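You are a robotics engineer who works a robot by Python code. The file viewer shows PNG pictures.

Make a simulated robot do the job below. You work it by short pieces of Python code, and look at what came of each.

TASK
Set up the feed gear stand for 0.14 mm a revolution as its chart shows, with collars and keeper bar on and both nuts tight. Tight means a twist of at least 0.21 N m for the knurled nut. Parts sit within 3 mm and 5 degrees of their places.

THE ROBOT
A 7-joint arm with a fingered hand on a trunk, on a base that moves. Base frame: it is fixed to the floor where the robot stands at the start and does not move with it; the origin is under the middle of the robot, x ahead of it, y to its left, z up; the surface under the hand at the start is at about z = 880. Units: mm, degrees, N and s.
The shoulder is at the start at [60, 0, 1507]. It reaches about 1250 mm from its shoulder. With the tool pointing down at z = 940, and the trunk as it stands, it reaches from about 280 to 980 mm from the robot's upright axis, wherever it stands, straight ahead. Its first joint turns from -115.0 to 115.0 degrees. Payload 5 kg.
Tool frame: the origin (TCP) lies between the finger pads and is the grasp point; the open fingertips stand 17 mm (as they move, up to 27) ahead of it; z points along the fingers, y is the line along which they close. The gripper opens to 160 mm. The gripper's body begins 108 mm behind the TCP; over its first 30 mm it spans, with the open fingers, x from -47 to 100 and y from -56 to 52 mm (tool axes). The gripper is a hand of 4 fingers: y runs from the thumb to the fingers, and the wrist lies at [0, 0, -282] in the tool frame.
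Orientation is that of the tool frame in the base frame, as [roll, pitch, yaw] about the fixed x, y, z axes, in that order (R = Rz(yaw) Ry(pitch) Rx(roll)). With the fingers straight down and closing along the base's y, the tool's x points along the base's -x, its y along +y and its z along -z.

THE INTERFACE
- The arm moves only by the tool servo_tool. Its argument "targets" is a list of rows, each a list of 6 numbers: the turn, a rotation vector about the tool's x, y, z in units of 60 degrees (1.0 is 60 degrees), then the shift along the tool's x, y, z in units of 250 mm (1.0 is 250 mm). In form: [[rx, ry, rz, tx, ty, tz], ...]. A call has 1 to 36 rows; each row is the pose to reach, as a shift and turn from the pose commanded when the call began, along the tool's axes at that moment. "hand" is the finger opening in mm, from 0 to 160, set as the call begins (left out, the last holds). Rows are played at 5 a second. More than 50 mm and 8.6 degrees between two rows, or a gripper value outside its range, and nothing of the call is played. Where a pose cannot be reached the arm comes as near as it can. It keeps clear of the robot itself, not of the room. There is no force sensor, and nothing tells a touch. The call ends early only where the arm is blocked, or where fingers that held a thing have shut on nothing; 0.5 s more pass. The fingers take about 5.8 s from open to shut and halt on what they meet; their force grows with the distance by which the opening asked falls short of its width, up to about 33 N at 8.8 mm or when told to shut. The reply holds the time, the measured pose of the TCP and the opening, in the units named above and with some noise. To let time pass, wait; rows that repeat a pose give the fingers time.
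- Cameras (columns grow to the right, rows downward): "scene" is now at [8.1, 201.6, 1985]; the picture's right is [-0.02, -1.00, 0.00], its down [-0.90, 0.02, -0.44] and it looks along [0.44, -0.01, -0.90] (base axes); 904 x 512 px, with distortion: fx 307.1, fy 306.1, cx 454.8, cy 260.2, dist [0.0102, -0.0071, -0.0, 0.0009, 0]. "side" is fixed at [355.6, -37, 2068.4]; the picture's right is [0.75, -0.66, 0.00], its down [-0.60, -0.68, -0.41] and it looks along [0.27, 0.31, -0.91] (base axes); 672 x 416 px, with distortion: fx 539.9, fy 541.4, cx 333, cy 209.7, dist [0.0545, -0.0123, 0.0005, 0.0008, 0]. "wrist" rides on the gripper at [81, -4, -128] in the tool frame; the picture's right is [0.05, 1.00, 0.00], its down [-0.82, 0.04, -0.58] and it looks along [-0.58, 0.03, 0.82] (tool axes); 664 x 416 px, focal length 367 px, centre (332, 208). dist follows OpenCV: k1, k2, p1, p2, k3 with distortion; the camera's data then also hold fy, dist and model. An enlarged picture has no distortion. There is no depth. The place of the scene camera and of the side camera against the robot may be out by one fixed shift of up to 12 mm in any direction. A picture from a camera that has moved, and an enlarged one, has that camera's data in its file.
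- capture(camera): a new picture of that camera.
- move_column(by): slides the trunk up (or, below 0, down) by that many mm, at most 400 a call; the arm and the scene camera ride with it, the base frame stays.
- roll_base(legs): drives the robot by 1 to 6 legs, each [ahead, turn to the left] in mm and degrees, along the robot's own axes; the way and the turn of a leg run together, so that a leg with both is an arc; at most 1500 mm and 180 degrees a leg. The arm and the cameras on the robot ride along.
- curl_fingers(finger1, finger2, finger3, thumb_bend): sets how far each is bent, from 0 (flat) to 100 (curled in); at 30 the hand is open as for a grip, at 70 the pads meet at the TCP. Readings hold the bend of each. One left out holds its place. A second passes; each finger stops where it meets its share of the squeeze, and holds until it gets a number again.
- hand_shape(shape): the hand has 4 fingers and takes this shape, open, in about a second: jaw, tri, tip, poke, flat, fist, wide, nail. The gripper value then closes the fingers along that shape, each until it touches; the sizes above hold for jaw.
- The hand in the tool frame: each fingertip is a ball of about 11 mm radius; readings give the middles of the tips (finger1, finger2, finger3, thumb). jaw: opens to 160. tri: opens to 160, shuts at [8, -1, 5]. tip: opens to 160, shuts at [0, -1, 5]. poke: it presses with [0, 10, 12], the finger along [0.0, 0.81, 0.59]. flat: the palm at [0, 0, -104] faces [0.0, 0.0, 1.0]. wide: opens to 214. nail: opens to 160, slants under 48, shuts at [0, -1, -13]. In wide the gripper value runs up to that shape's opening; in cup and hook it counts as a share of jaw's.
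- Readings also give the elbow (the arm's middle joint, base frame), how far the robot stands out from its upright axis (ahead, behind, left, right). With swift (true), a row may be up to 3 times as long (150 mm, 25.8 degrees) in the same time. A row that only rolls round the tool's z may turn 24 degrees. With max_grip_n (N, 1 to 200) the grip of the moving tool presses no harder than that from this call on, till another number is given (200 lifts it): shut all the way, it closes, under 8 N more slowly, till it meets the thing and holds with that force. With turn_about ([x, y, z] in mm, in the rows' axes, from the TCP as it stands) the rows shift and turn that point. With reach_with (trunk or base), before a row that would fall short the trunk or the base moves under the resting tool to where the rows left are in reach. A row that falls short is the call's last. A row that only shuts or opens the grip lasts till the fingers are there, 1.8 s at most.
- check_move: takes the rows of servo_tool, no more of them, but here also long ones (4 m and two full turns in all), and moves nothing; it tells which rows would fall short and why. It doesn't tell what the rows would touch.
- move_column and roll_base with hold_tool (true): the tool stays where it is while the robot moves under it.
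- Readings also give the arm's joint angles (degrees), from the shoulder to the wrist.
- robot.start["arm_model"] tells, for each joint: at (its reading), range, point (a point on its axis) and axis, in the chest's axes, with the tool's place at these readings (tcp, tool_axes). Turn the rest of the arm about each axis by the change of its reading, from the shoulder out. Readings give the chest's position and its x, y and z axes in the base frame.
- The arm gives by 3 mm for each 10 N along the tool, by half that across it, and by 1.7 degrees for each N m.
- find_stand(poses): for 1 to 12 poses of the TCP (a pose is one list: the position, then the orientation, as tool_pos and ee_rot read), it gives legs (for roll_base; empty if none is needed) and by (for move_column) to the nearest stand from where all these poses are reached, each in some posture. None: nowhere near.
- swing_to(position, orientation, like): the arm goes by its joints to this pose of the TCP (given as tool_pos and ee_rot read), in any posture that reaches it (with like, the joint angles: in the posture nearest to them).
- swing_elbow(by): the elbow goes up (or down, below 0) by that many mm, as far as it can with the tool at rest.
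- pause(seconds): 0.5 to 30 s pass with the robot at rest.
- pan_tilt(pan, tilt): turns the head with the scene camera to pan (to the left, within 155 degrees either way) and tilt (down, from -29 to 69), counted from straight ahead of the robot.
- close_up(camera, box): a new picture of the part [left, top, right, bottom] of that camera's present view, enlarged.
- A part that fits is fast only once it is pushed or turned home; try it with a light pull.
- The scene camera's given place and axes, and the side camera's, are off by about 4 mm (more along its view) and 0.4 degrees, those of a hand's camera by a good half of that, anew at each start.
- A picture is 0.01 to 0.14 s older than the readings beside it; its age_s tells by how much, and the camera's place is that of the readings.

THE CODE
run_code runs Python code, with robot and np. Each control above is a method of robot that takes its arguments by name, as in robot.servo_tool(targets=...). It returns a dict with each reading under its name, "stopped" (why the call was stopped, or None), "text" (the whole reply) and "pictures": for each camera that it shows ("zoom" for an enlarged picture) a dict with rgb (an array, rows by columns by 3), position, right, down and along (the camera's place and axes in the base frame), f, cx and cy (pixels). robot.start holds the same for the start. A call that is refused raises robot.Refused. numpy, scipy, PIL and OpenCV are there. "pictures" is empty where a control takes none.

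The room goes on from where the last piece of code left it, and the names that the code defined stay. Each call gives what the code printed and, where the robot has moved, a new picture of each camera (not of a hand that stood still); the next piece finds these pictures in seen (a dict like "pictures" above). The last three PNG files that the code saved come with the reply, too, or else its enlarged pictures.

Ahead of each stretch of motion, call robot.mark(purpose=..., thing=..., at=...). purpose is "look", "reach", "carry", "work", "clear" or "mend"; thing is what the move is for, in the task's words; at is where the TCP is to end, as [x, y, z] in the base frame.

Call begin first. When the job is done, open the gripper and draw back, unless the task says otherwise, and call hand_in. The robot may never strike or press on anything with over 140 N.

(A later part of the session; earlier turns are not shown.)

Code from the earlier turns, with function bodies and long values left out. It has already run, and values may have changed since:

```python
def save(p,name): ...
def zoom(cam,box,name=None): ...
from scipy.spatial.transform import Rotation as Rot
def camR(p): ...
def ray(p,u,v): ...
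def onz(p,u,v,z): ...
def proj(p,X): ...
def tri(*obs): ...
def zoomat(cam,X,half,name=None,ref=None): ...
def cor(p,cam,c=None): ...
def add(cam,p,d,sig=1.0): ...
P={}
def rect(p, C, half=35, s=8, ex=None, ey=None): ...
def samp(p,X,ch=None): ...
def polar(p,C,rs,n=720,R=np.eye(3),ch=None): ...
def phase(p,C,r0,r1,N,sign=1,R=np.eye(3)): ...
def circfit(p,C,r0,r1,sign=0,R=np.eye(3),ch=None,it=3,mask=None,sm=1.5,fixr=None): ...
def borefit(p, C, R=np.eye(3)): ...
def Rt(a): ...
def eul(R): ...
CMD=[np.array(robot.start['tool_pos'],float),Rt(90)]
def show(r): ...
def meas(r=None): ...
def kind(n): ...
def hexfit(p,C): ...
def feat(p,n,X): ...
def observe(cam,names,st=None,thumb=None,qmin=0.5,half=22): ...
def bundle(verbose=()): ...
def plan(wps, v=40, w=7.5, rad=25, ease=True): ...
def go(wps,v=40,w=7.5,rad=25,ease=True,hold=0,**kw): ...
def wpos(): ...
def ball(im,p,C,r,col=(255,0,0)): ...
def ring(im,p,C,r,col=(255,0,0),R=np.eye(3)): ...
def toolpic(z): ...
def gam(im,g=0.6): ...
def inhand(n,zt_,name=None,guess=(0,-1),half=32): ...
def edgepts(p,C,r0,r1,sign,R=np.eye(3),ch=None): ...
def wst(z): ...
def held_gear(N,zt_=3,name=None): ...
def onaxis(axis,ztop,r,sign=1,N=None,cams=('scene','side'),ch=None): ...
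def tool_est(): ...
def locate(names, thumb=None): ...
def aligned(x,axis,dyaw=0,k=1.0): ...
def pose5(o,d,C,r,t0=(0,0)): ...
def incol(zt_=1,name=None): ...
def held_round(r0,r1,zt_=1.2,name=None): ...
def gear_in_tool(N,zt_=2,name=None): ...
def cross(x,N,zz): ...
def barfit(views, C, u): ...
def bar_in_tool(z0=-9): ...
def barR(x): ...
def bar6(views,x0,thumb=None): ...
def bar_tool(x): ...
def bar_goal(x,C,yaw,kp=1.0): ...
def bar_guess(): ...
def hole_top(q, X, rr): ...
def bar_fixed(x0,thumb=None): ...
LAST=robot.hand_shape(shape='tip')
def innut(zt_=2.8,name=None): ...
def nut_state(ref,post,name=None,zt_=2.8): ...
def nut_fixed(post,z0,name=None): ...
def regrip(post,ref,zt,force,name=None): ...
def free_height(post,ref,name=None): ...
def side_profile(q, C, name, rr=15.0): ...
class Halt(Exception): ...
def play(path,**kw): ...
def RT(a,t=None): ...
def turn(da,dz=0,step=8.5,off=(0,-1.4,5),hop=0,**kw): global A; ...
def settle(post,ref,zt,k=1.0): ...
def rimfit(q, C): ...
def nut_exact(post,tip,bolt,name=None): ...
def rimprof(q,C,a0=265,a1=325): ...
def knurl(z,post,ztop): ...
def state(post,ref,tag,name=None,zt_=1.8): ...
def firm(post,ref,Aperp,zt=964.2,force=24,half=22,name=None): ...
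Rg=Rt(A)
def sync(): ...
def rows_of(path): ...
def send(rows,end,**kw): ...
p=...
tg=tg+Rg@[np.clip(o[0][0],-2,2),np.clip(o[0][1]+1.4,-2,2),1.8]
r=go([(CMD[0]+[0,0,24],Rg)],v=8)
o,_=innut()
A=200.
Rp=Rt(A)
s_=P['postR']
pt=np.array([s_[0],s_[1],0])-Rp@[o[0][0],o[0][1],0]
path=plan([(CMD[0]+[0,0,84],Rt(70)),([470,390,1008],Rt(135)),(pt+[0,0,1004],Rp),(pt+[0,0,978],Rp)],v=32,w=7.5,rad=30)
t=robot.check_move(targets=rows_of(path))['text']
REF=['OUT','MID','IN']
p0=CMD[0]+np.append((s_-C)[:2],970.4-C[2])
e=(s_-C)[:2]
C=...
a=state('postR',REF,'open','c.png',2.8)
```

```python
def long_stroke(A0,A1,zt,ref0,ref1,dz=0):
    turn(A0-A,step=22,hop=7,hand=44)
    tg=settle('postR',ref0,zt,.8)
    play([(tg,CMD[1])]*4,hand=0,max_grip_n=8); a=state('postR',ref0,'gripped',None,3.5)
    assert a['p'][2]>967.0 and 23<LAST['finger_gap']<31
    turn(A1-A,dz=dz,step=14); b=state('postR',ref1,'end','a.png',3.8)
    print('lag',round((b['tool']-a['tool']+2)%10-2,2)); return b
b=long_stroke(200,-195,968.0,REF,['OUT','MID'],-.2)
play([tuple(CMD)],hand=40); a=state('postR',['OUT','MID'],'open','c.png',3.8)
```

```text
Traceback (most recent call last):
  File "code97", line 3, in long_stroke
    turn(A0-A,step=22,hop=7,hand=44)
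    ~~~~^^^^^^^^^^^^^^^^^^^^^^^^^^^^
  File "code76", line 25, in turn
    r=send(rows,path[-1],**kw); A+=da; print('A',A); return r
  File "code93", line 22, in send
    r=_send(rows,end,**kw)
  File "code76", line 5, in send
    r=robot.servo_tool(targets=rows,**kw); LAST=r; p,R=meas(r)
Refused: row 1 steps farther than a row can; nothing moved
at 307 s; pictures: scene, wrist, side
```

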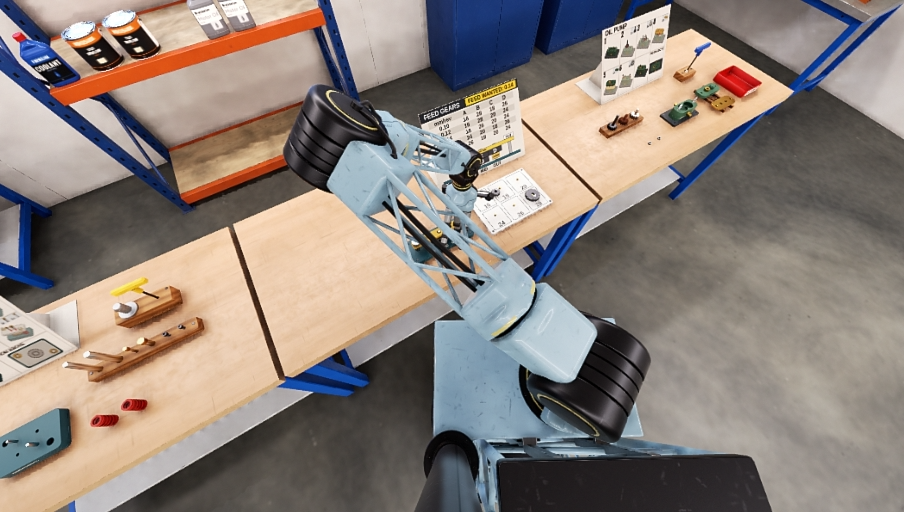

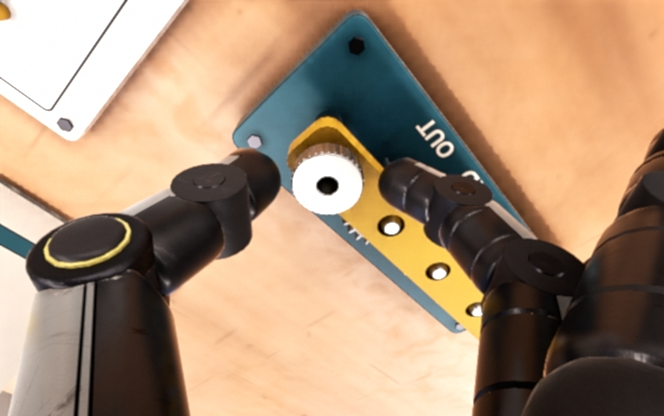

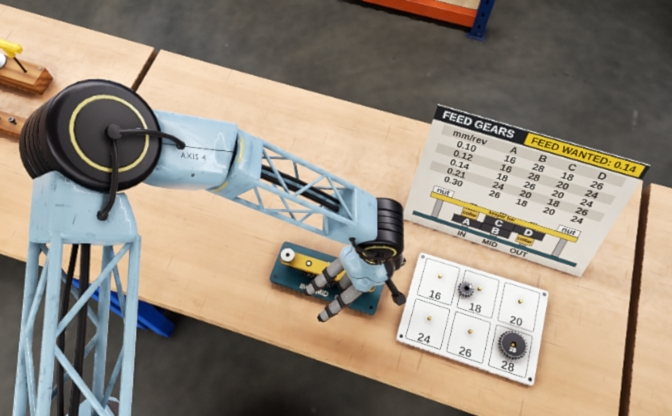

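```python
def windback(A1,hop=7,step=22,**kw):
    global A
    da=A1-A; n=int(np.ceil((da-26)/step)); ang=[5,13]+list(13+(da-26)*np.arange(1,n+1)/n)+[da-5,da]; up=[hop*.55,hop]+[hop]*n+[hop*.5,0]
    loc=np.array([0,-1.4,5.]); p0,R0=CMD; c0=p0+R0@loc; path=[]
    for a_,u_ in zip(ang,up):
        R=Rot.from_euler('z',a_,degrees=True).as_matrix()@R0; path.append((c0+[0,0,u_]-R@loc,R))
    rows=[[0.,0.,float(-a_/60)]+list(map(float,R0.T@(pp-p0)/250)) for a_,(pp,_) in zip(ang,path)]
    r=send(rows,path[-1],**kw); A=float(A1); return r
def long_stroke(A0,A1,zt,ref0,ref1,dz=0):
    windback(A0,hand=44)
    tg=settle('postR',ref0,zt,.8)
    play([(tg,CMD[1])]*4,hand=0,max_grip_n=8); a=state('postR',ref0,'gripped',None,3.5)
    assert a['p'][2]>967.0 and 23<LAST['finger_gap']<31
    turn(A1-A,dz=dz,step=14); b=state('postR',ref1,'end','a.png',3.8)
    print('lag',round((b['tool']-a['tool']+2)%10-2,2)); return b
b=long_stroke(200,-195,968.0,REF,['OUT','MID'],-.2)
play([tuple(CMD)],hand=40); a=state('postR',['OUT','MID'],'open','c.png',3.8)
```

```text
t 311.6 pos [638.1 160.9 968.7] err [ 0.15 -0.11  0.66] rot err [0.09 0.03 0.4 ] gap 42.5 bend [1.0, 59.0, 2.0, 59.0] tips [0.7, 33.5, 6.7] [1.3, -35.6, 4.6] j7 -139.3
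OUT [0.48 1.45] 3.57 0.87
MID [0.35 1.84] 3.55 0.78
IN [0.23 2.17] 3.57 0.74
station [ 1.04 -0.76  0.74  0.01  0.01 -0.01] res [-0.02 -0.07  0.    0.03  0.04  0.05]
tool est - cmd [-1.32 -1.09  0.04] [0.3  0.05 0.18]
shift [ 0.8   1.18 -0.08]
t 312.9 pos [639.  161.1 966.3] err [ 0.41 -0.85 -1.67] rot err [ 0.22 -0.03  0.1 ] gap 25.7 bend [7.0, 64.0, 9.0, 63.0] tips [0.0, 22.2, 6.6] [-0.6, -26.5, 4.0] j7 -139.1
== gripped A 200.0 top 965.63 knurl world 5.7 tool 5.7 amp 11 yaw err -0.02 tcp z 967.6 gap 25.7
t 319.6 pos [639.4 162.3 967.6] err [ 0.85 -0.49 -0.17] rot err [-0.03 -0.1  -0.1 ] gap 24.9 bend [24.0, 64.0, 24.0, 63.0] tips [-0.4, 23.4, 6.5] [-0.6, -26.5, 4.0] j7 153.4
A -195.0
== end A -195.0 top 963.99 knurl world 3.34 tool 8.34 amp 18 yaw err -0.3 tcp z 967.1 gap 24.9
lag 2.64
t 321.2 pos [638.3 162.1 968.9] err [-0.25 -0.69  1.13] rot err [-0. -0.  0.] gap 40.1 bend [2.0, 60.0, 4.0, 60.0] tips [0.0, 29.0, 5.7] [0.7, -33.2, 5.1] j7 153.3
== open A -195.0 top 964.07 knurl world 3.32 tool 8.32 amp 19 yaw err -0.12 tcp z 968.1 gap 40.1
at 321 s; pictures: scene, wrist, side, a.png, c.png
```

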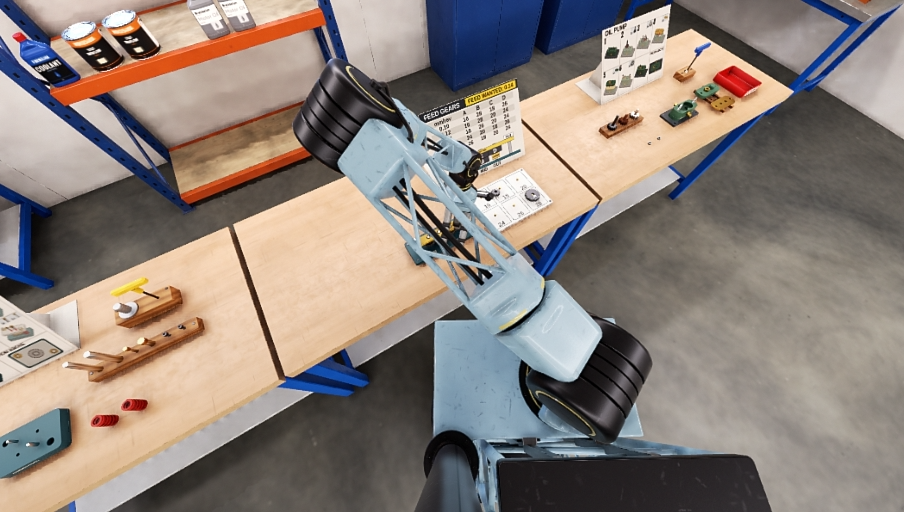

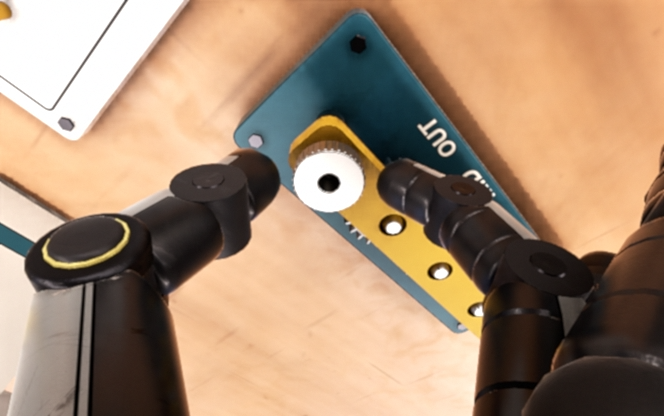

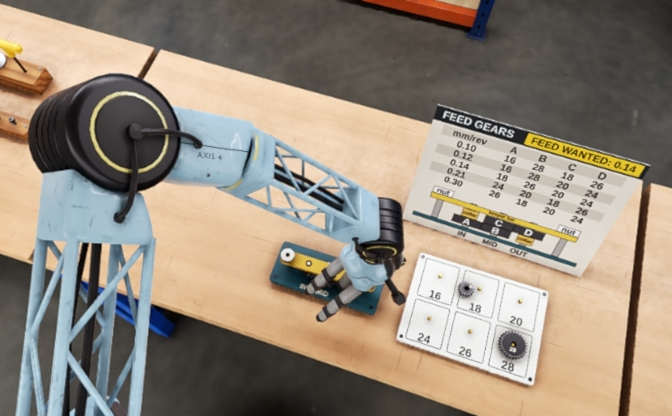

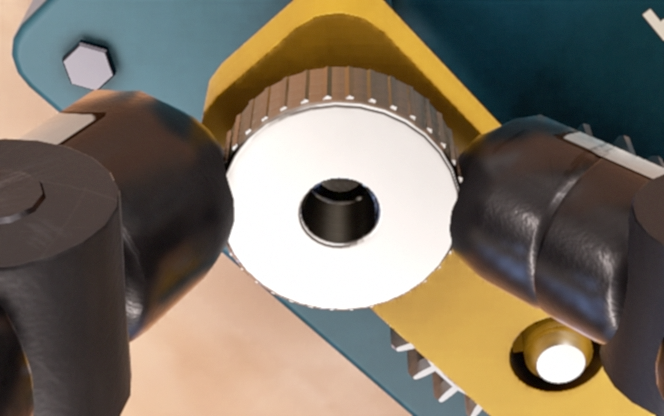

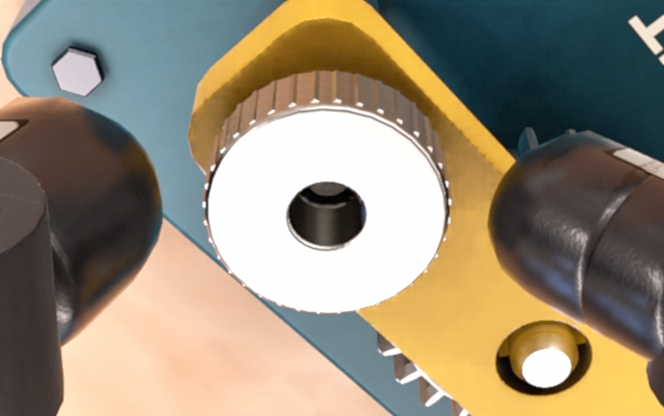

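```python
b=long_stroke(200,-195,967.7,REF,['OUT','MID'],0)
play([tuple(CMD)],hand=40); a=state('postR',['OUT','MID'],'open','c.png',4.8)
```

```text
t 326.1 pos [638.7 161.6 969.2] err [ 0.11 -0.35  1.43] rot err [-0.16  0.15  0.2 ] gap 43.7 bend [2.0, 59.0, 1.0, 59.0] tips [-0.4, 31.5, 6.1] [-0.9, -35.1, 3.8] j7 -139.5
OUT [-0.32  0.83] 3.56 0.8
MID [-0.43  1.26] 3.54 0.79
IN [-0.58  1.53] 3.58 0.83
station [ 0.12 -0.6   0.81  0.01  0.   -0.01] res [-0.03 -0.09  0.01  0.05  0.02  0.04]
tool est - cmd [-0.17  0.23  0.53] [-0.2   0.12  0.05]
shift [-0.98 -1.04 -0.6 ]
t 327.4 pos [639.4 160.1 967.1] err [ 1.6  -1.02 -0.19] rot err [-0.22  0.03 -0.  ] gap 25.9 bend [6.0, 64.0, 5.0, 64.0] tips [0.2, 22.8, 5.8] [-0.2, -25.9, 3.7] j7 -139.3
== gripped A 200.0 top 964.22 knurl world 3.32 tool 3.32 amp 5 yaw err -0.08 tcp z 967.3 gap 25.9
t 333.9 pos [638.6 160.4 966.6] err [ 0.83 -1.56 -0.69] rot err [ 0.12  0.07 -0.3 ] gap 26.6 bend [27.0, 64.0, 24.0, 63.0] tips [-0.4, 21.7, 6.9] [-0.2, -25.9, 3.7] j7 153.2
A -195.0
== end A -195.0 top 962.7 knurl world 0.49 tool 5.49 amp 17 yaw err -0.42 tcp z 966.8 gap 26.6
lag 2.17
t 335.4 pos [637.5 161.7 966.6] err [-0.27 -0.26 -0.69] rot err [0.08 0.29 0.1 ] gap 40.2 bend [3.0, 60.0, 8.0, 60.0] tips [0.2, 30.2, 5.8] [-0.6, -32.8, 4.3] j7 152.9
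== open A -195.0 top 962.38 knurl world 0.34 tool 5.34 amp 17 yaw err -0.07 tcp z 967.0 gap 40.2
at 335 s; pictures: scene, wrist, side, a.png, c.png
```

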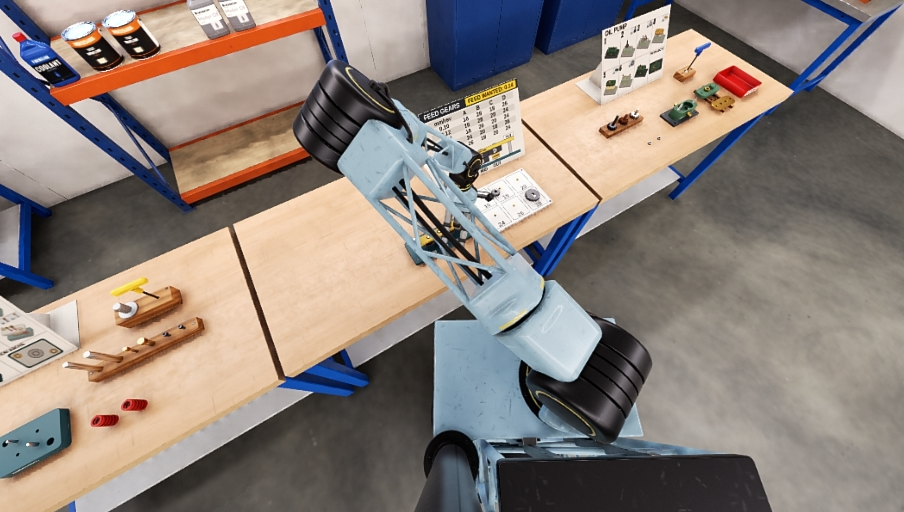

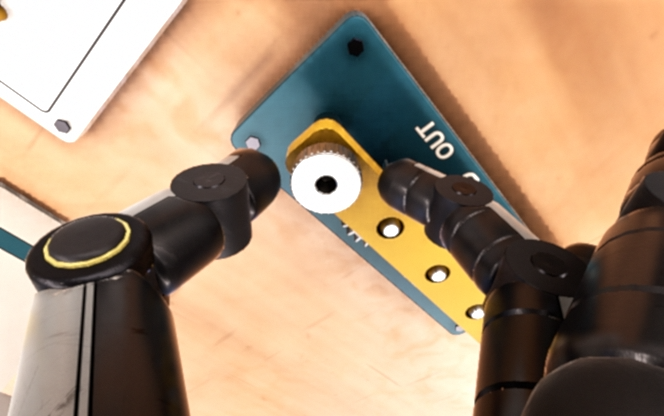

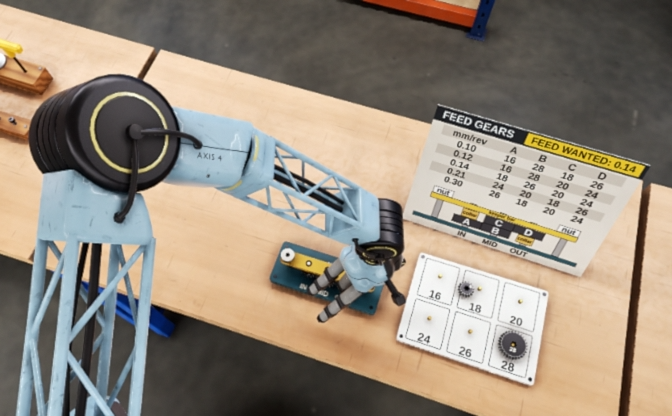

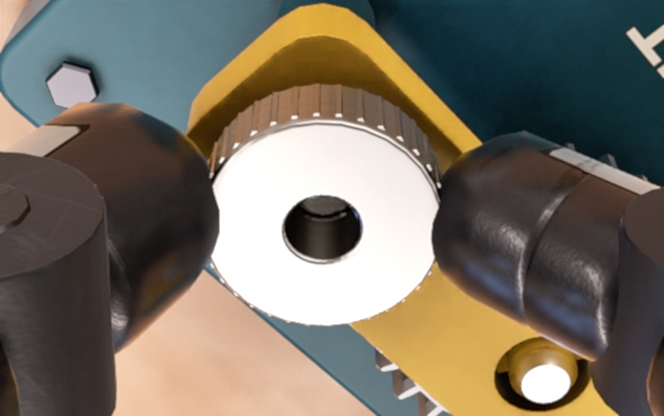

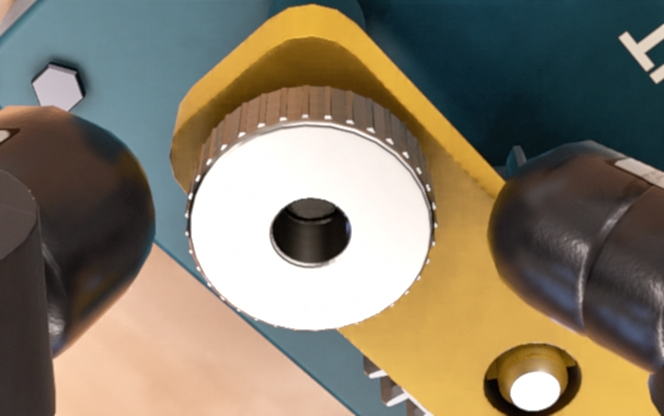

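```python
robot.mark(purpose='work',thing='second knurled nut',at=[float(P['postR'][0]),float(P['postR'][1]),967.5])
b=long_stroke(165,-128,967.5,REF,['OUT','MID'],dz=0)
print(LAST['finger_gap'],LAST['joint angles'])
nut_fixed('postR',962,'b.png')
```

```text
t 340.1 pos [639.2 161.4 966.7] err [ 1.43 -0.56 -0.59] rot err [-0.07  0.12  0.2 ] gap 43.9 bend [1.0, 59.0, 1.0, 59.0] tips [-0.3, 32.2, 6.2] [-0.2, -35.4, 3.8] j7 -113.7
OUT [0.52 0.82] 3.62 0.97
MID [0.55 0.93] 3.63 0.9
IN [0.56 1.04] 3.61 0.82
station [ 0.43 -0.72 -0.16  0.01  0.01 -0.01] res [-0.05 -0.02  0.01  0.    0.06  0.02]
tool est - cmd [-0.27  0.06  0.22] [0.09 0.1  0.16]
shift [-0.1  -0.06 -0.01]
t 342.3 pos [639.6 161.5 966.3] err [ 1.91 -0.41 -0.98] rot err [-0.19  0.05  0.2 ] gap 25.7 bend [22.0, 64.0, 22.0, 63.0] tips [0.1, 22.9, 5.9] [0.0, -25.4, 3.6] j7 -113.6
== gripped A 165.0 top 962.71 knurl world 0.43 tool 5.43 amp 16 yaw err 0.04 tcp z 967.5 gap 25.7
t 347.2 pos [638.9 161.1 966.8] err [ 0.72  0.65 -0.48] rot err [ 0.08 -0.06 -0.1 ] gap 25.7 bend [25.0, 64.0, 27.0, 64.0] tips [0.1, 22.9, 5.9] [0.0, -25.4, 3.6] j7 89.9
A -128.0
== end A -128.0 top 961.76 knurl world 9.49 tool 7.49 amp 8 yaw err -0.14 tcp z 967.1 gap 25.7
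lag 2.07
25.7 [-43.8, 60.2, -35.3, 110.1, 66.5, 33.3, 89.9]
scene top z 962.19 side [-0.07 -1.14] 13.84 0.17
side top z 960.65 side [ 0.05 -0.07] 13.99 0.12
at 347 s; pictures: scene, wrist, side, a.png, b.png
```

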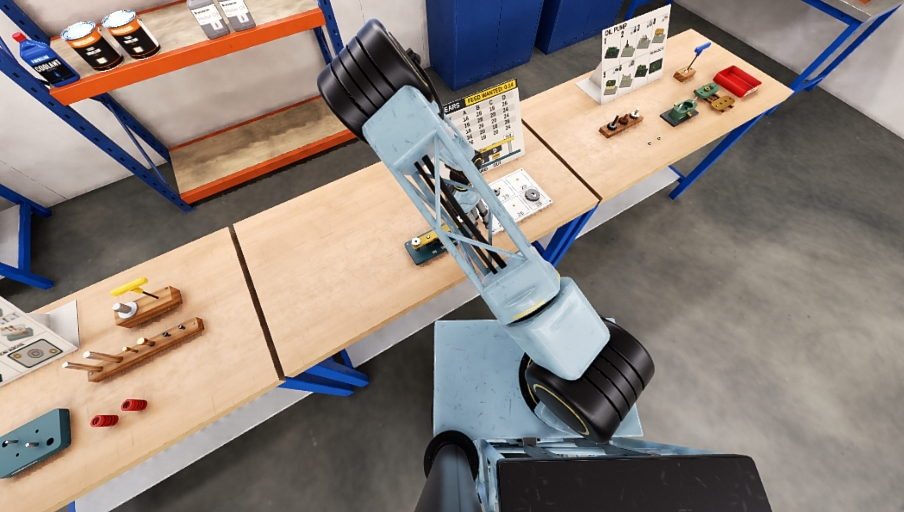

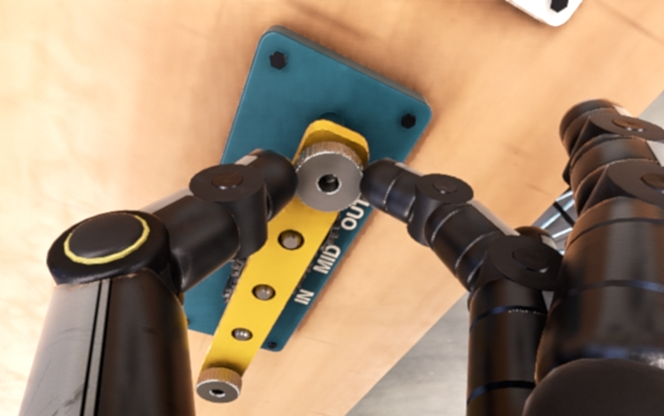

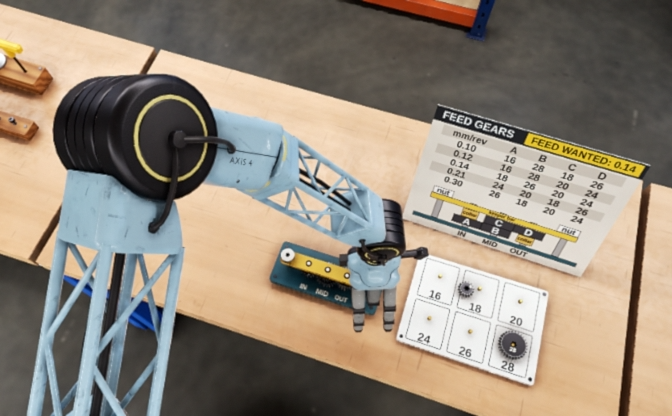

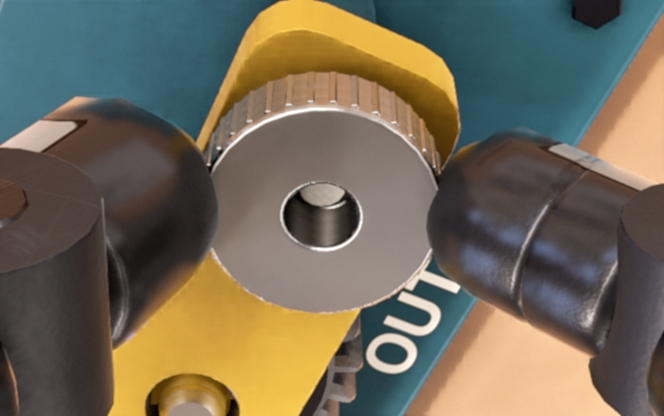

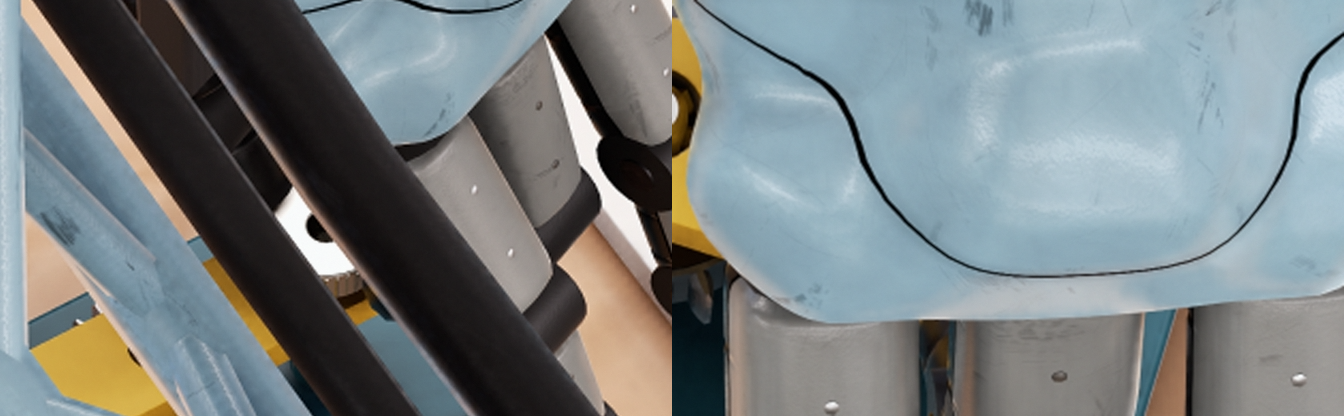

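```python
ref=['OUT','MID']
robot.mark(purpose='work',thing='second knurled nut',at=[float(P['postR'][0]),float(P['postR'][1]),963.5])
play([tuple(CMD)],hand=36); s0=state('postR',REF,'open')
tg=settle('postR',REF,963.5,.85)
play([((tg+CMD[0])/2,CMD[1]),(tg,CMD[1])])
play([(tg,CMD[1])]*4,hand=0,max_grip_n=200); s1=state('postR',REF,'gripped','a.png')
```

```text
t 348.8 pos [638.5 160.9 967.4] err [0.32 0.45 0.12] rot err [ 0.08 -0.06  0.2 ] gap 35.9 bend [8.0, 61.0, 6.0, 61.0] tips [-0.4, 28.4, 6.3] [0.4, -31.2, 4.1] j7 89.7
== open A -128.0 top 961.75 knurl world 9.28 tool 7.28 amp 9 yaw err 0.1 tcp z 967.9 gap 35.9
OUT [-0.19  0.48] 3.55 0.84
MID [-0.2   0.49] 3.52 0.81
IN [-0.27  0.64] 3.58 0.83
station [ 0.22 -0.28  0.13  0.    0.    0.  ] res [-0.01  0.02  0.02 -0.04 -0.01  0.03]
tool est - cmd [-1.11 -0.34  0.48] [0.01 0.02 0.1 ]
shift [ 0.81  0.39 -4.26]
t 349.7 pos [639.2 161.2 964.7] err [0.33 0.42 1.04] rot err [ 0.08 -0.06  0.2 ] gap 35.9 bend [5.0, 61.0, 2.0, 61.0] tips [-0.4, 28.4, 6.3] [0.4, -31.2, 4.1] j7 89.7
t 351.7 pos [640.1 160.7 963.5] err [ 1.23 -0.08 -0.16] rot err [ 0.08 -0.06  0.2 ] gap 25.4 bend [18.0, 65.0, 20.0, 64.0] tips [-0.3, 21.8, 5.0] [0.5, -24.1, 4.1] j7 89.8
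== gripped A -128.0 top 961.97 knurl world 9.39 tool 7.39 amp 8 yaw err 0.18 tcp z 963.1 gap 25.4
at 352 s; pictures: scene, wrist, side, a.png
```

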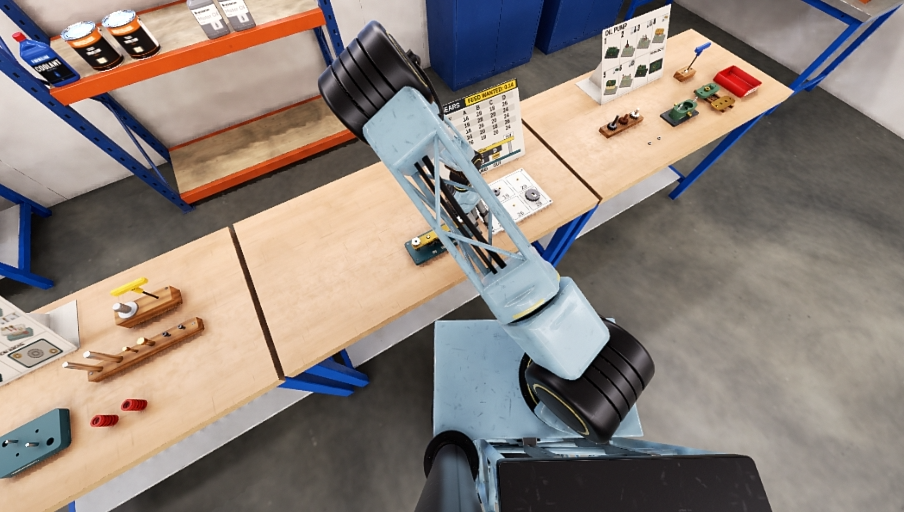

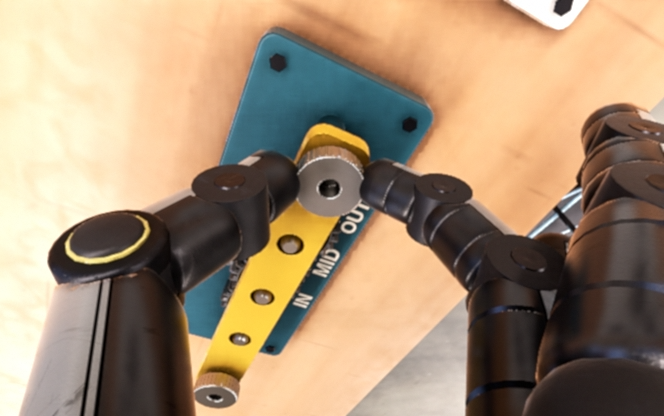

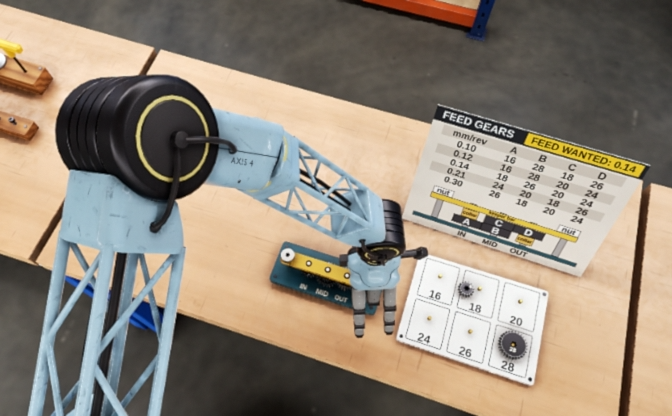

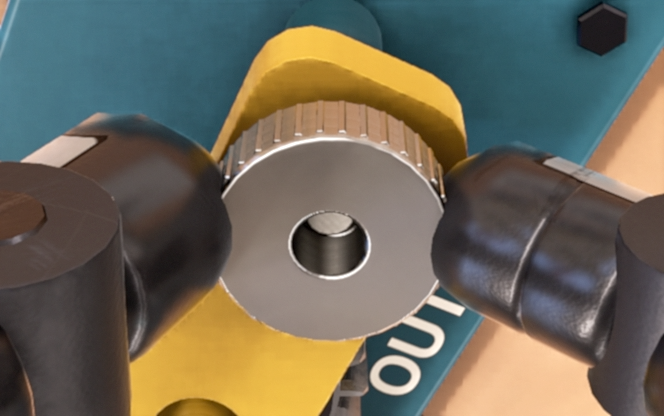

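```python
turn(-14,step=4); s2=state('postR',REF,'turned','a.png')
print('lag',round((s2['tool']-s1['tool']+2)%10-2,2),'twist',round(s2['ye']-s1['ye'],2))
```

```text
t 353.1 pos [640.1 160.4 963.5] err [ 1.47 -0.62 -0.16] rot err [-0.14  0.02  0.2 ] gap 25.4 bend [26.0, 65.0, 27.0, 64.0] tips [-0.3, 21.8, 5.0] [0.5, -24.1, 4.1] j7 103.1
A -142.0
== turned A -142.0 top 961.58 knurl world 7.19 tool 9.19 amp 10 yaw err 0.07 tcp z 964.0 gap 25.4
lag 1.79 twist -0.11
at 353 s; pictures: scene, wrist, side, a.png
```

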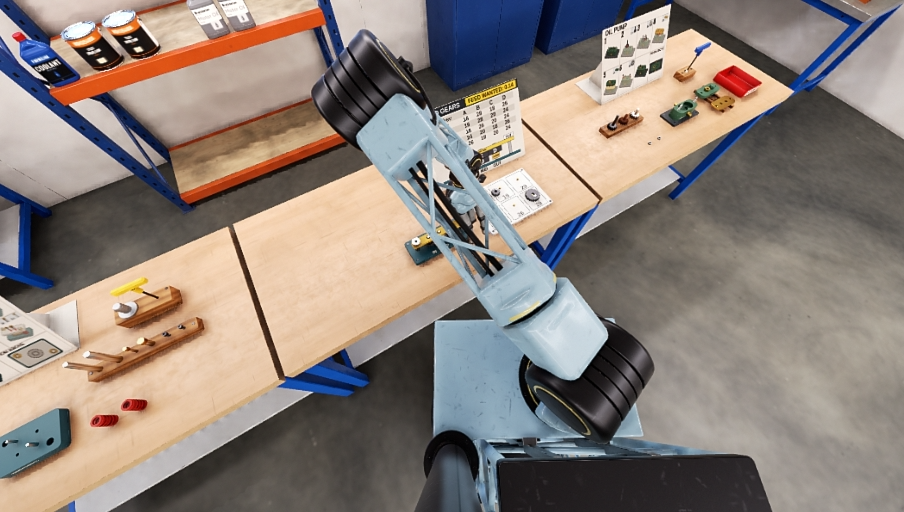

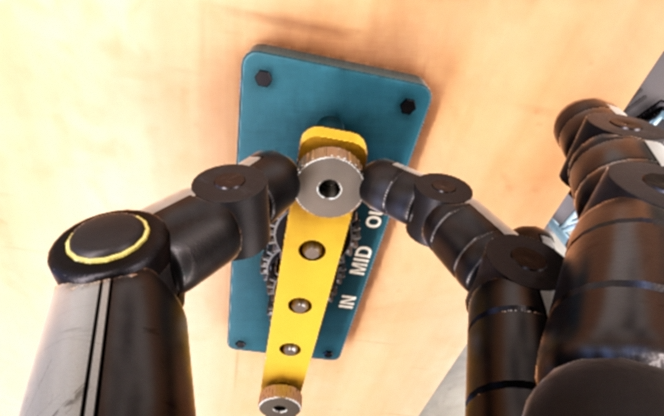

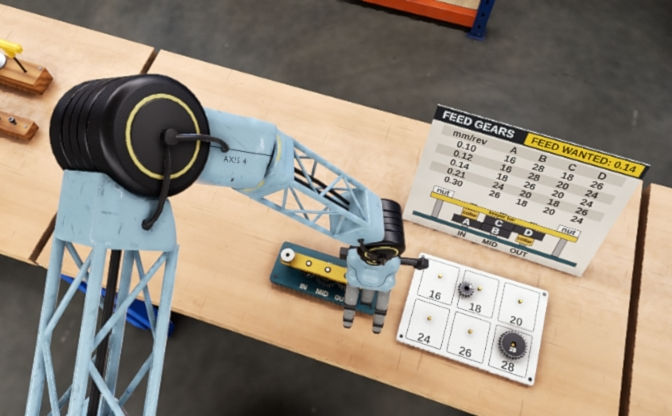

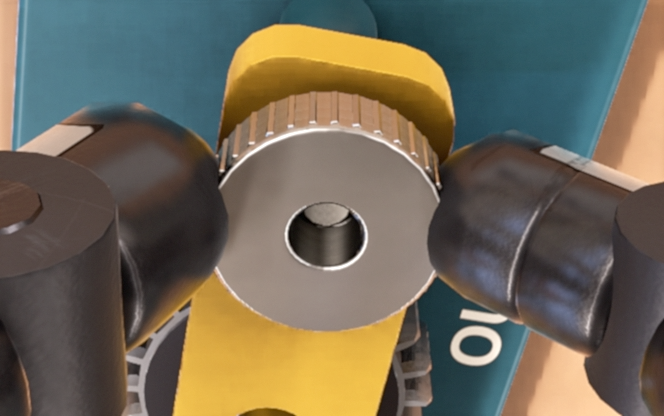

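```python
turn(-29,step=6); s3=state('postR',REF,'turned','a.png')
print('lag',round((s3['tool']-s2['tool']+2)%10-2,2),'twist',round(s3['ye']-s1['ye'],2))
```

```text
t 354.6 pos [639.  161.5 963.6] err [ 0.65 -0.17 -0.06] rot err [-0.05  0.3   0.6 ] gap 25.4 bend [26.0, 65.0, 27.0, 64.0] tips [-0.3, 21.8, 5.0] [0.5, -24.1, 4.1] j7 129.6
A -171.0
== turned A -171.0 top 961.49 knurl world 3.58 tool 4.58 amp 8 yaw err 0.51 tcp z 963.8 gap 25.4
lag 5.39 twist 0.32
at 355 s; pictures: scene, wrist, side, a.png
```

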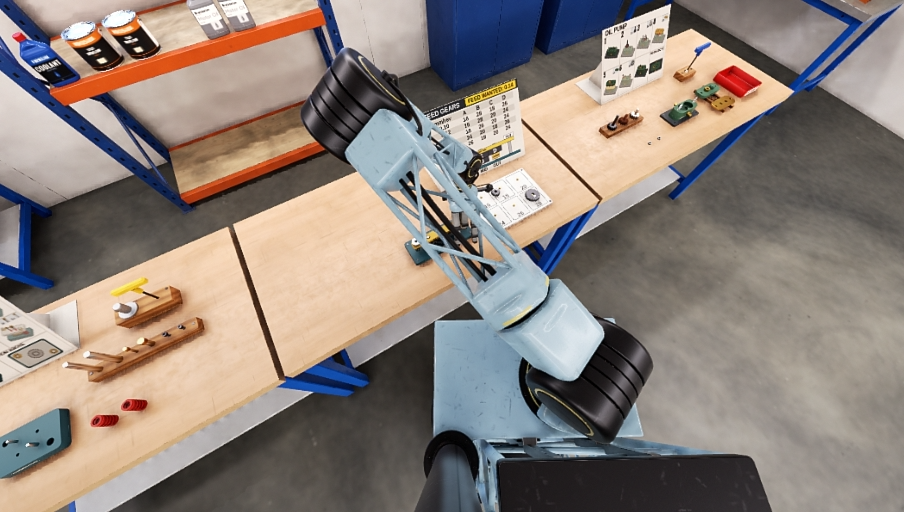

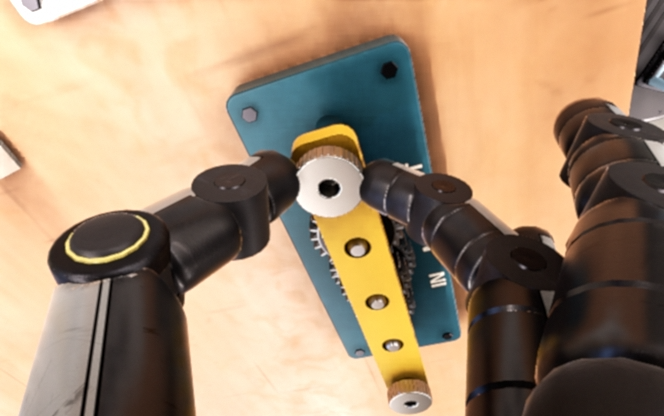

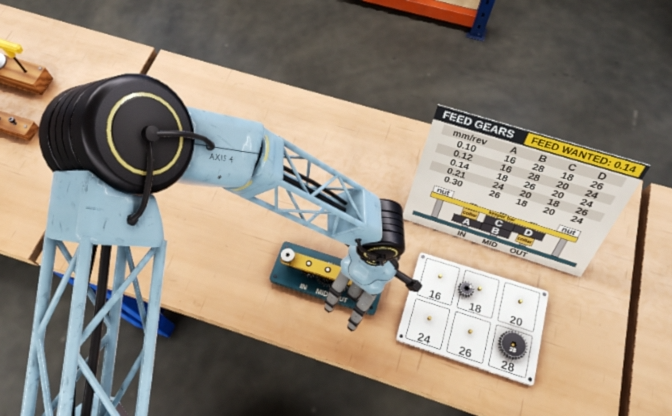

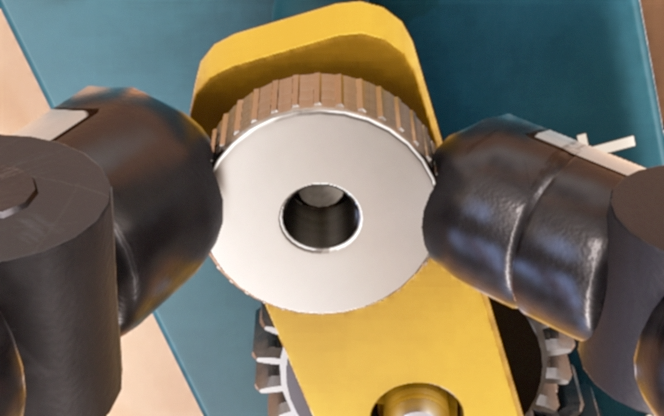

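```python
play([tuple(CMD)],hand=36); s4=state('postR',REF,'open')
turn(-134-A)
tg=settle('postR',REF,963.4,.7)
play([(tg,CMD[1])]*4,hand=0,max_grip_n=200); s5=state('postR',REF,'gripped','b.png')
turn(-7,step=3); s6=state('postR',REF,'turned')
turn(-8,step=3); s7=state('postR',REF,'turned','a.png')
```

```text
t 356.1 pos [637.7 162.  962.9] err [-0.65  0.33 -0.76] rot err [0.07 0.21 0.3 ] gap 35.9 bend [9.0, 62.0, 8.0, 61.0] tips [0.0, 28.4, 5.6] [-0.4, -30.3, 3.8] j7 129.8
== open A -171.0 top 961.7 knurl world 4.11 tool 5.11 amp 10 yaw err 0.27 tcp z 963.8 gap 35.9
t 357.9 pos [639.  161.6 963.7] err [0.24 0.72 0.04] rot err [-0.14 -0.    0.4 ] gap 36.5 bend [1.0, 61.0, 2.0, 61.0] tips [0.0, 28.4, 5.6] [-0.4, -30.3, 3.8] j7 95.7
A -134.0
OUT [2.1  0.98] 3.52 0.8
MID [2.21 0.87] 3.5 0.85
IN [2.36 0.79] 3.5 0.77
station [ 2.15  0.7  -0.03 -0.01  0.01 -0.01] res [-0.03 -0.01 -0.   -0.01  0.06  0.03]
tool est - cmd [-1.6   0.15  0.48] [-0.08 -0.01  0.19]
shift [ 0.61 -0.43 -0.74]
t 359.8 pos [639.7 161.  963.9] err [0.51 0.42 0.76] rot err [-0.14 -0.    0.1 ] gap 26.2 bend [22.0, 65.0, 20.0, 63.0] tips [0.8, 21.5, 5.2] [0.3, -23.6, 2.7] j7 95.9
== gripped A -134.0 top 961.95 knurl world 4.58 tool 8.58 amp 6 yaw err 0.08 tcp z 962.9 gap 26.2
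t 361.1 pos [639.4 161.3 963.9] err [0.33 0.6  0.76] rot err [-0.2   0.09  0.2 ] gap 26.3 bend [25.0, 65.0, 27.0, 63.0] tips [0.8, 21.5, 5.2] [0.3, -23.6, 2.7] j7 102.3
A -141.0
== turned A -141.0 top 961.48 knurl world 3.76 tool 4.76 amp 3 yaw err 0.4 tcp z 963.2 gap 26.3
t 362.2 pos [639.7 161.1 964. ] err [0.74 0.24 0.86] rot err [-0.02  0.22  0.5 ] gap 26.3 bend [25.0, 65.0, 27.0, 64.0] tips [0.8, 21.5, 5.2] [0.3, -23.6, 2.7] j7 109.2
A -149.0
== turned A -149.0 top 961.45 knurl world 7.22 tool 6.22 amp 6 yaw err 0.57 tcp z 963.2 gap 26.3
at 362 s; pictures: scene, wrist, side, b.png, a.png
```

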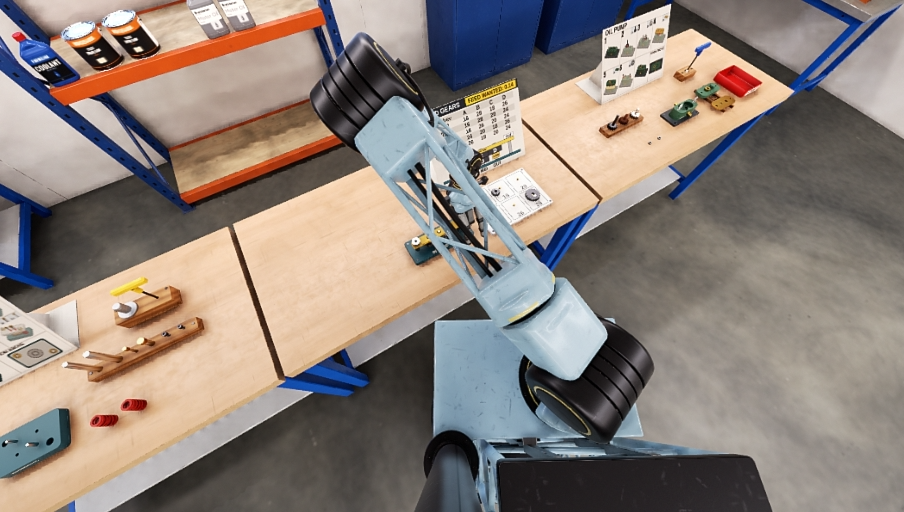

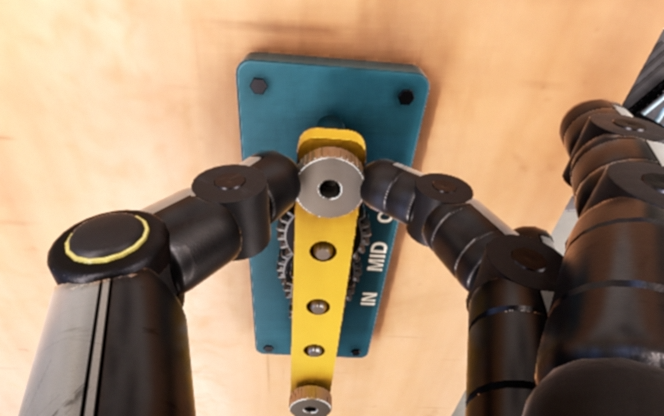

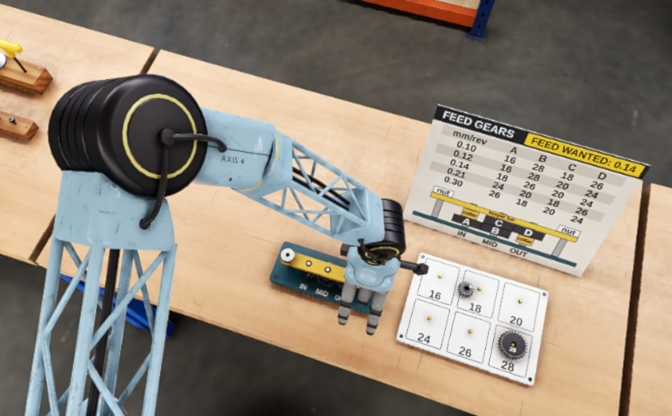

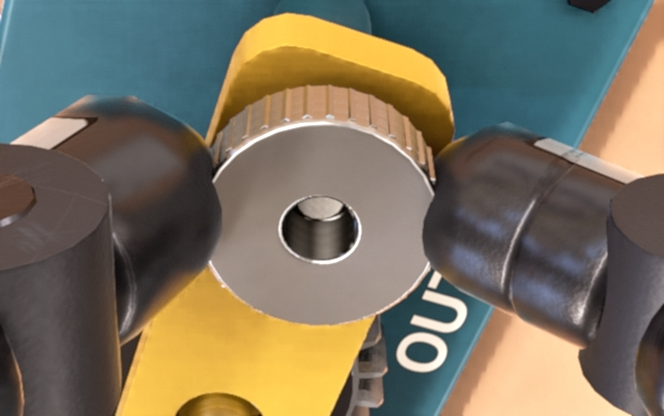

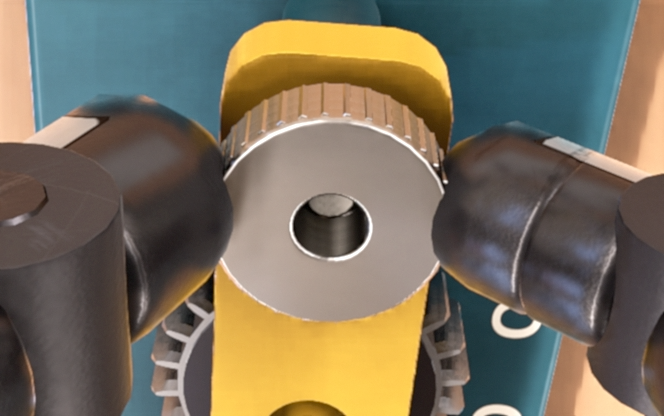

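```python
turn(-9,step=3); s8=state('postR',REF,'turned','a.png')
```

```text
t 363.3 pos [640.  158.6 962.7] err [ 1.14 -2.46 -0.44] rot err [-0.41 -0.06  0.3 ] gap 25.8 bend [25.0, 65.0, 27.0, 64.0] tips [0.8, 21.5, 5.2] [0.3, -23.6, 2.7] j7 117.6
A -158.0
== turned A -158.0 top 961.52 knurl world 7.23 tool 5.23 amp 4 yaw err 0.21 tcp z 963.1 gap 25.8
at 363 s; pictures: scene, wrist, side, a.png
```

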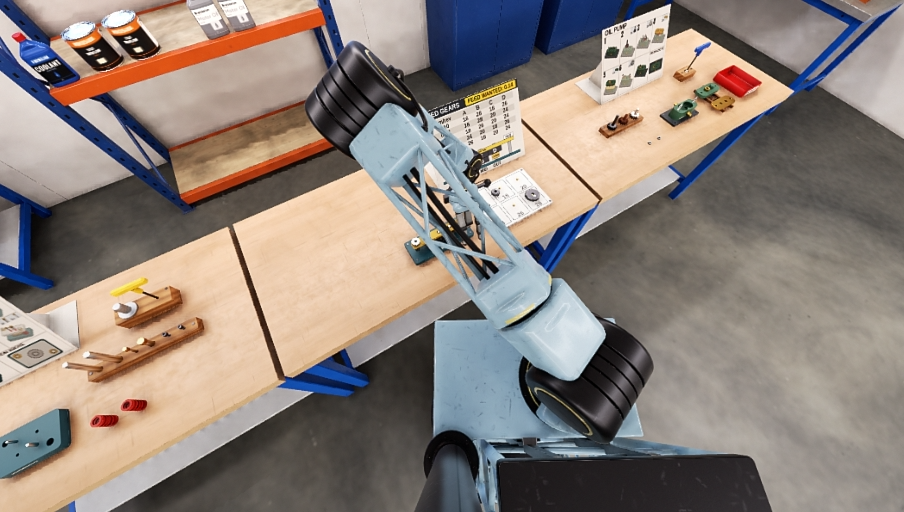

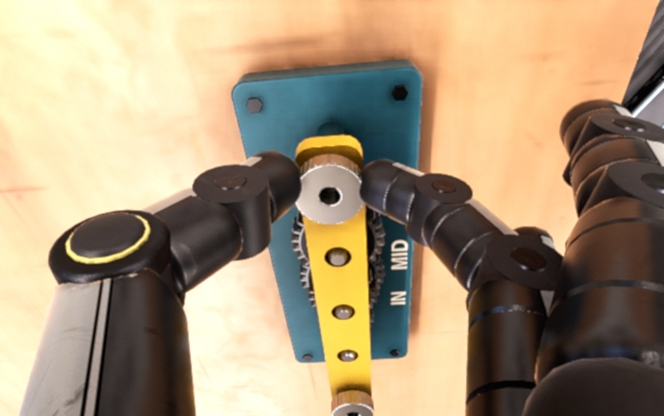

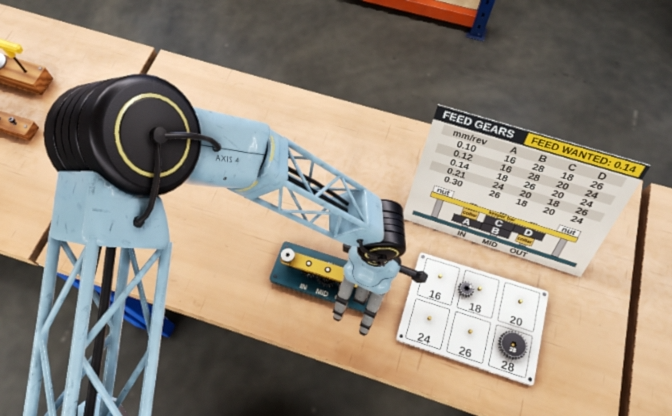

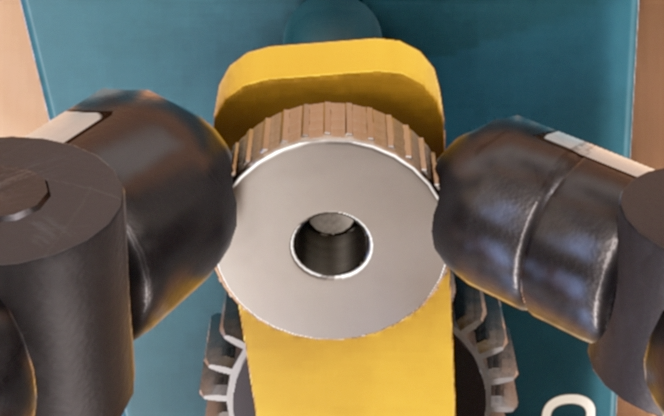

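```python
for i in range(2): s=state('postR',REF,'held'); print(s['p']-CMD[0])
play([tuple(CMD)],hand=36)
for i in range(2): s9=state('postR',REF,'open'); print(s9['p']-CMD[0])
turn(-138-A)
s10=state('postR',REF,'open2'); print(s10['p']-CMD[0])
tg=settle('postR',REF,962.8,.8)
play([(tg,CMD[1])]*4,hand=0,max_grip_n=200); s11=state('postR',REF,'gripped','b.png'); print(s11['p']-CMD[0])
```

```text
== held A -158.0 top 961.52 knurl world 7.21 tool 5.21 amp 4 yaw err 0.21 tcp z 963.0 gap 25.8
[ 0.98 -2.93 -0.09]
== held A -158.0 top 961.52 knurl world 7.21 tool 5.21 amp 4 yaw err 0.21 tcp z 963.1 gap 25.8
[ 0.98 -2.93 -0.09]
t 364.9 pos [639.3 162.  963.5] err [0.44 0.94 0.36] rot err [-0.22  0.02 -0.1 ] gap 37.2 bend [6.0, 62.0, 6.0, 61.0] tips [-0.8, 27.8, 6.0] [-0.1, -29.7, 5.0] j7 117.9
== open A -158.0 top 961.64 knurl world 7.92 tool 5.92 amp 4 yaw err -0.01 tcp z 963.0 gap 37.2
[-0.71  0.47 -0.11]
== open A -158.0 top 961.64 knurl world 7.92 tool 5.92 amp 4 yaw err -0.01 tcp z 963.1 gap 37.2
[-0.7   0.46 -0.09]
t 366.1 pos [639.7 161.4 963.5] err [0.58 0.75 0.36] rot err [ 0.  -0.   0.2] gap 35.1 bend [2.0, 61.0, 2.0, 61.0] tips [-0.2, 28.9, 7.1] [0.7, -31.1, 3.9] j7 98.6
A -138.0
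== open2 A -138.0 top 961.69 knurl world 7.56 tool 5.56 amp 4 yaw err 0.17 tcp z 963.6 gap 35.1
[-0.46 -0.15  0.46]
OUT [1.87 0.86] 3.52 0.81
MID [1.92 0.72] 3.49 0.9
IN [1.98 0.62] 3.51 0.81
station [ 1.91  0.51 -0.11 -0.01  0.01 -0.  ] res [ 0.02  0.03  0.01 -0.01 -0.   -0.  ]
tool est - cmd [-0.46 -0.15  0.46] [ 0.01 -0.1   0.17]
shift [-0.96  0.17 -0.8 ]
t 367.8 pos [639.8 161.3 962.4] err [ 1.45  0.52 -0.1 ] rot err [-0.01 -0.14  0.  ] gap 25.0 bend [21.0, 65.0, 15.0, 63.0] tips [-0.4, 21.7, 5.9] [-0.2, -24.5, 4.6] j7 98.8
== gripped A -138.0 top 961.5 knurl world 7.71 tool 5.71 amp 7 yaw err -0.05 tcp z 962.0 gap 25.0
[-0.03 -0.3  -0.49]
at 368 s; pictures: scene, wrist, side, b.png
```

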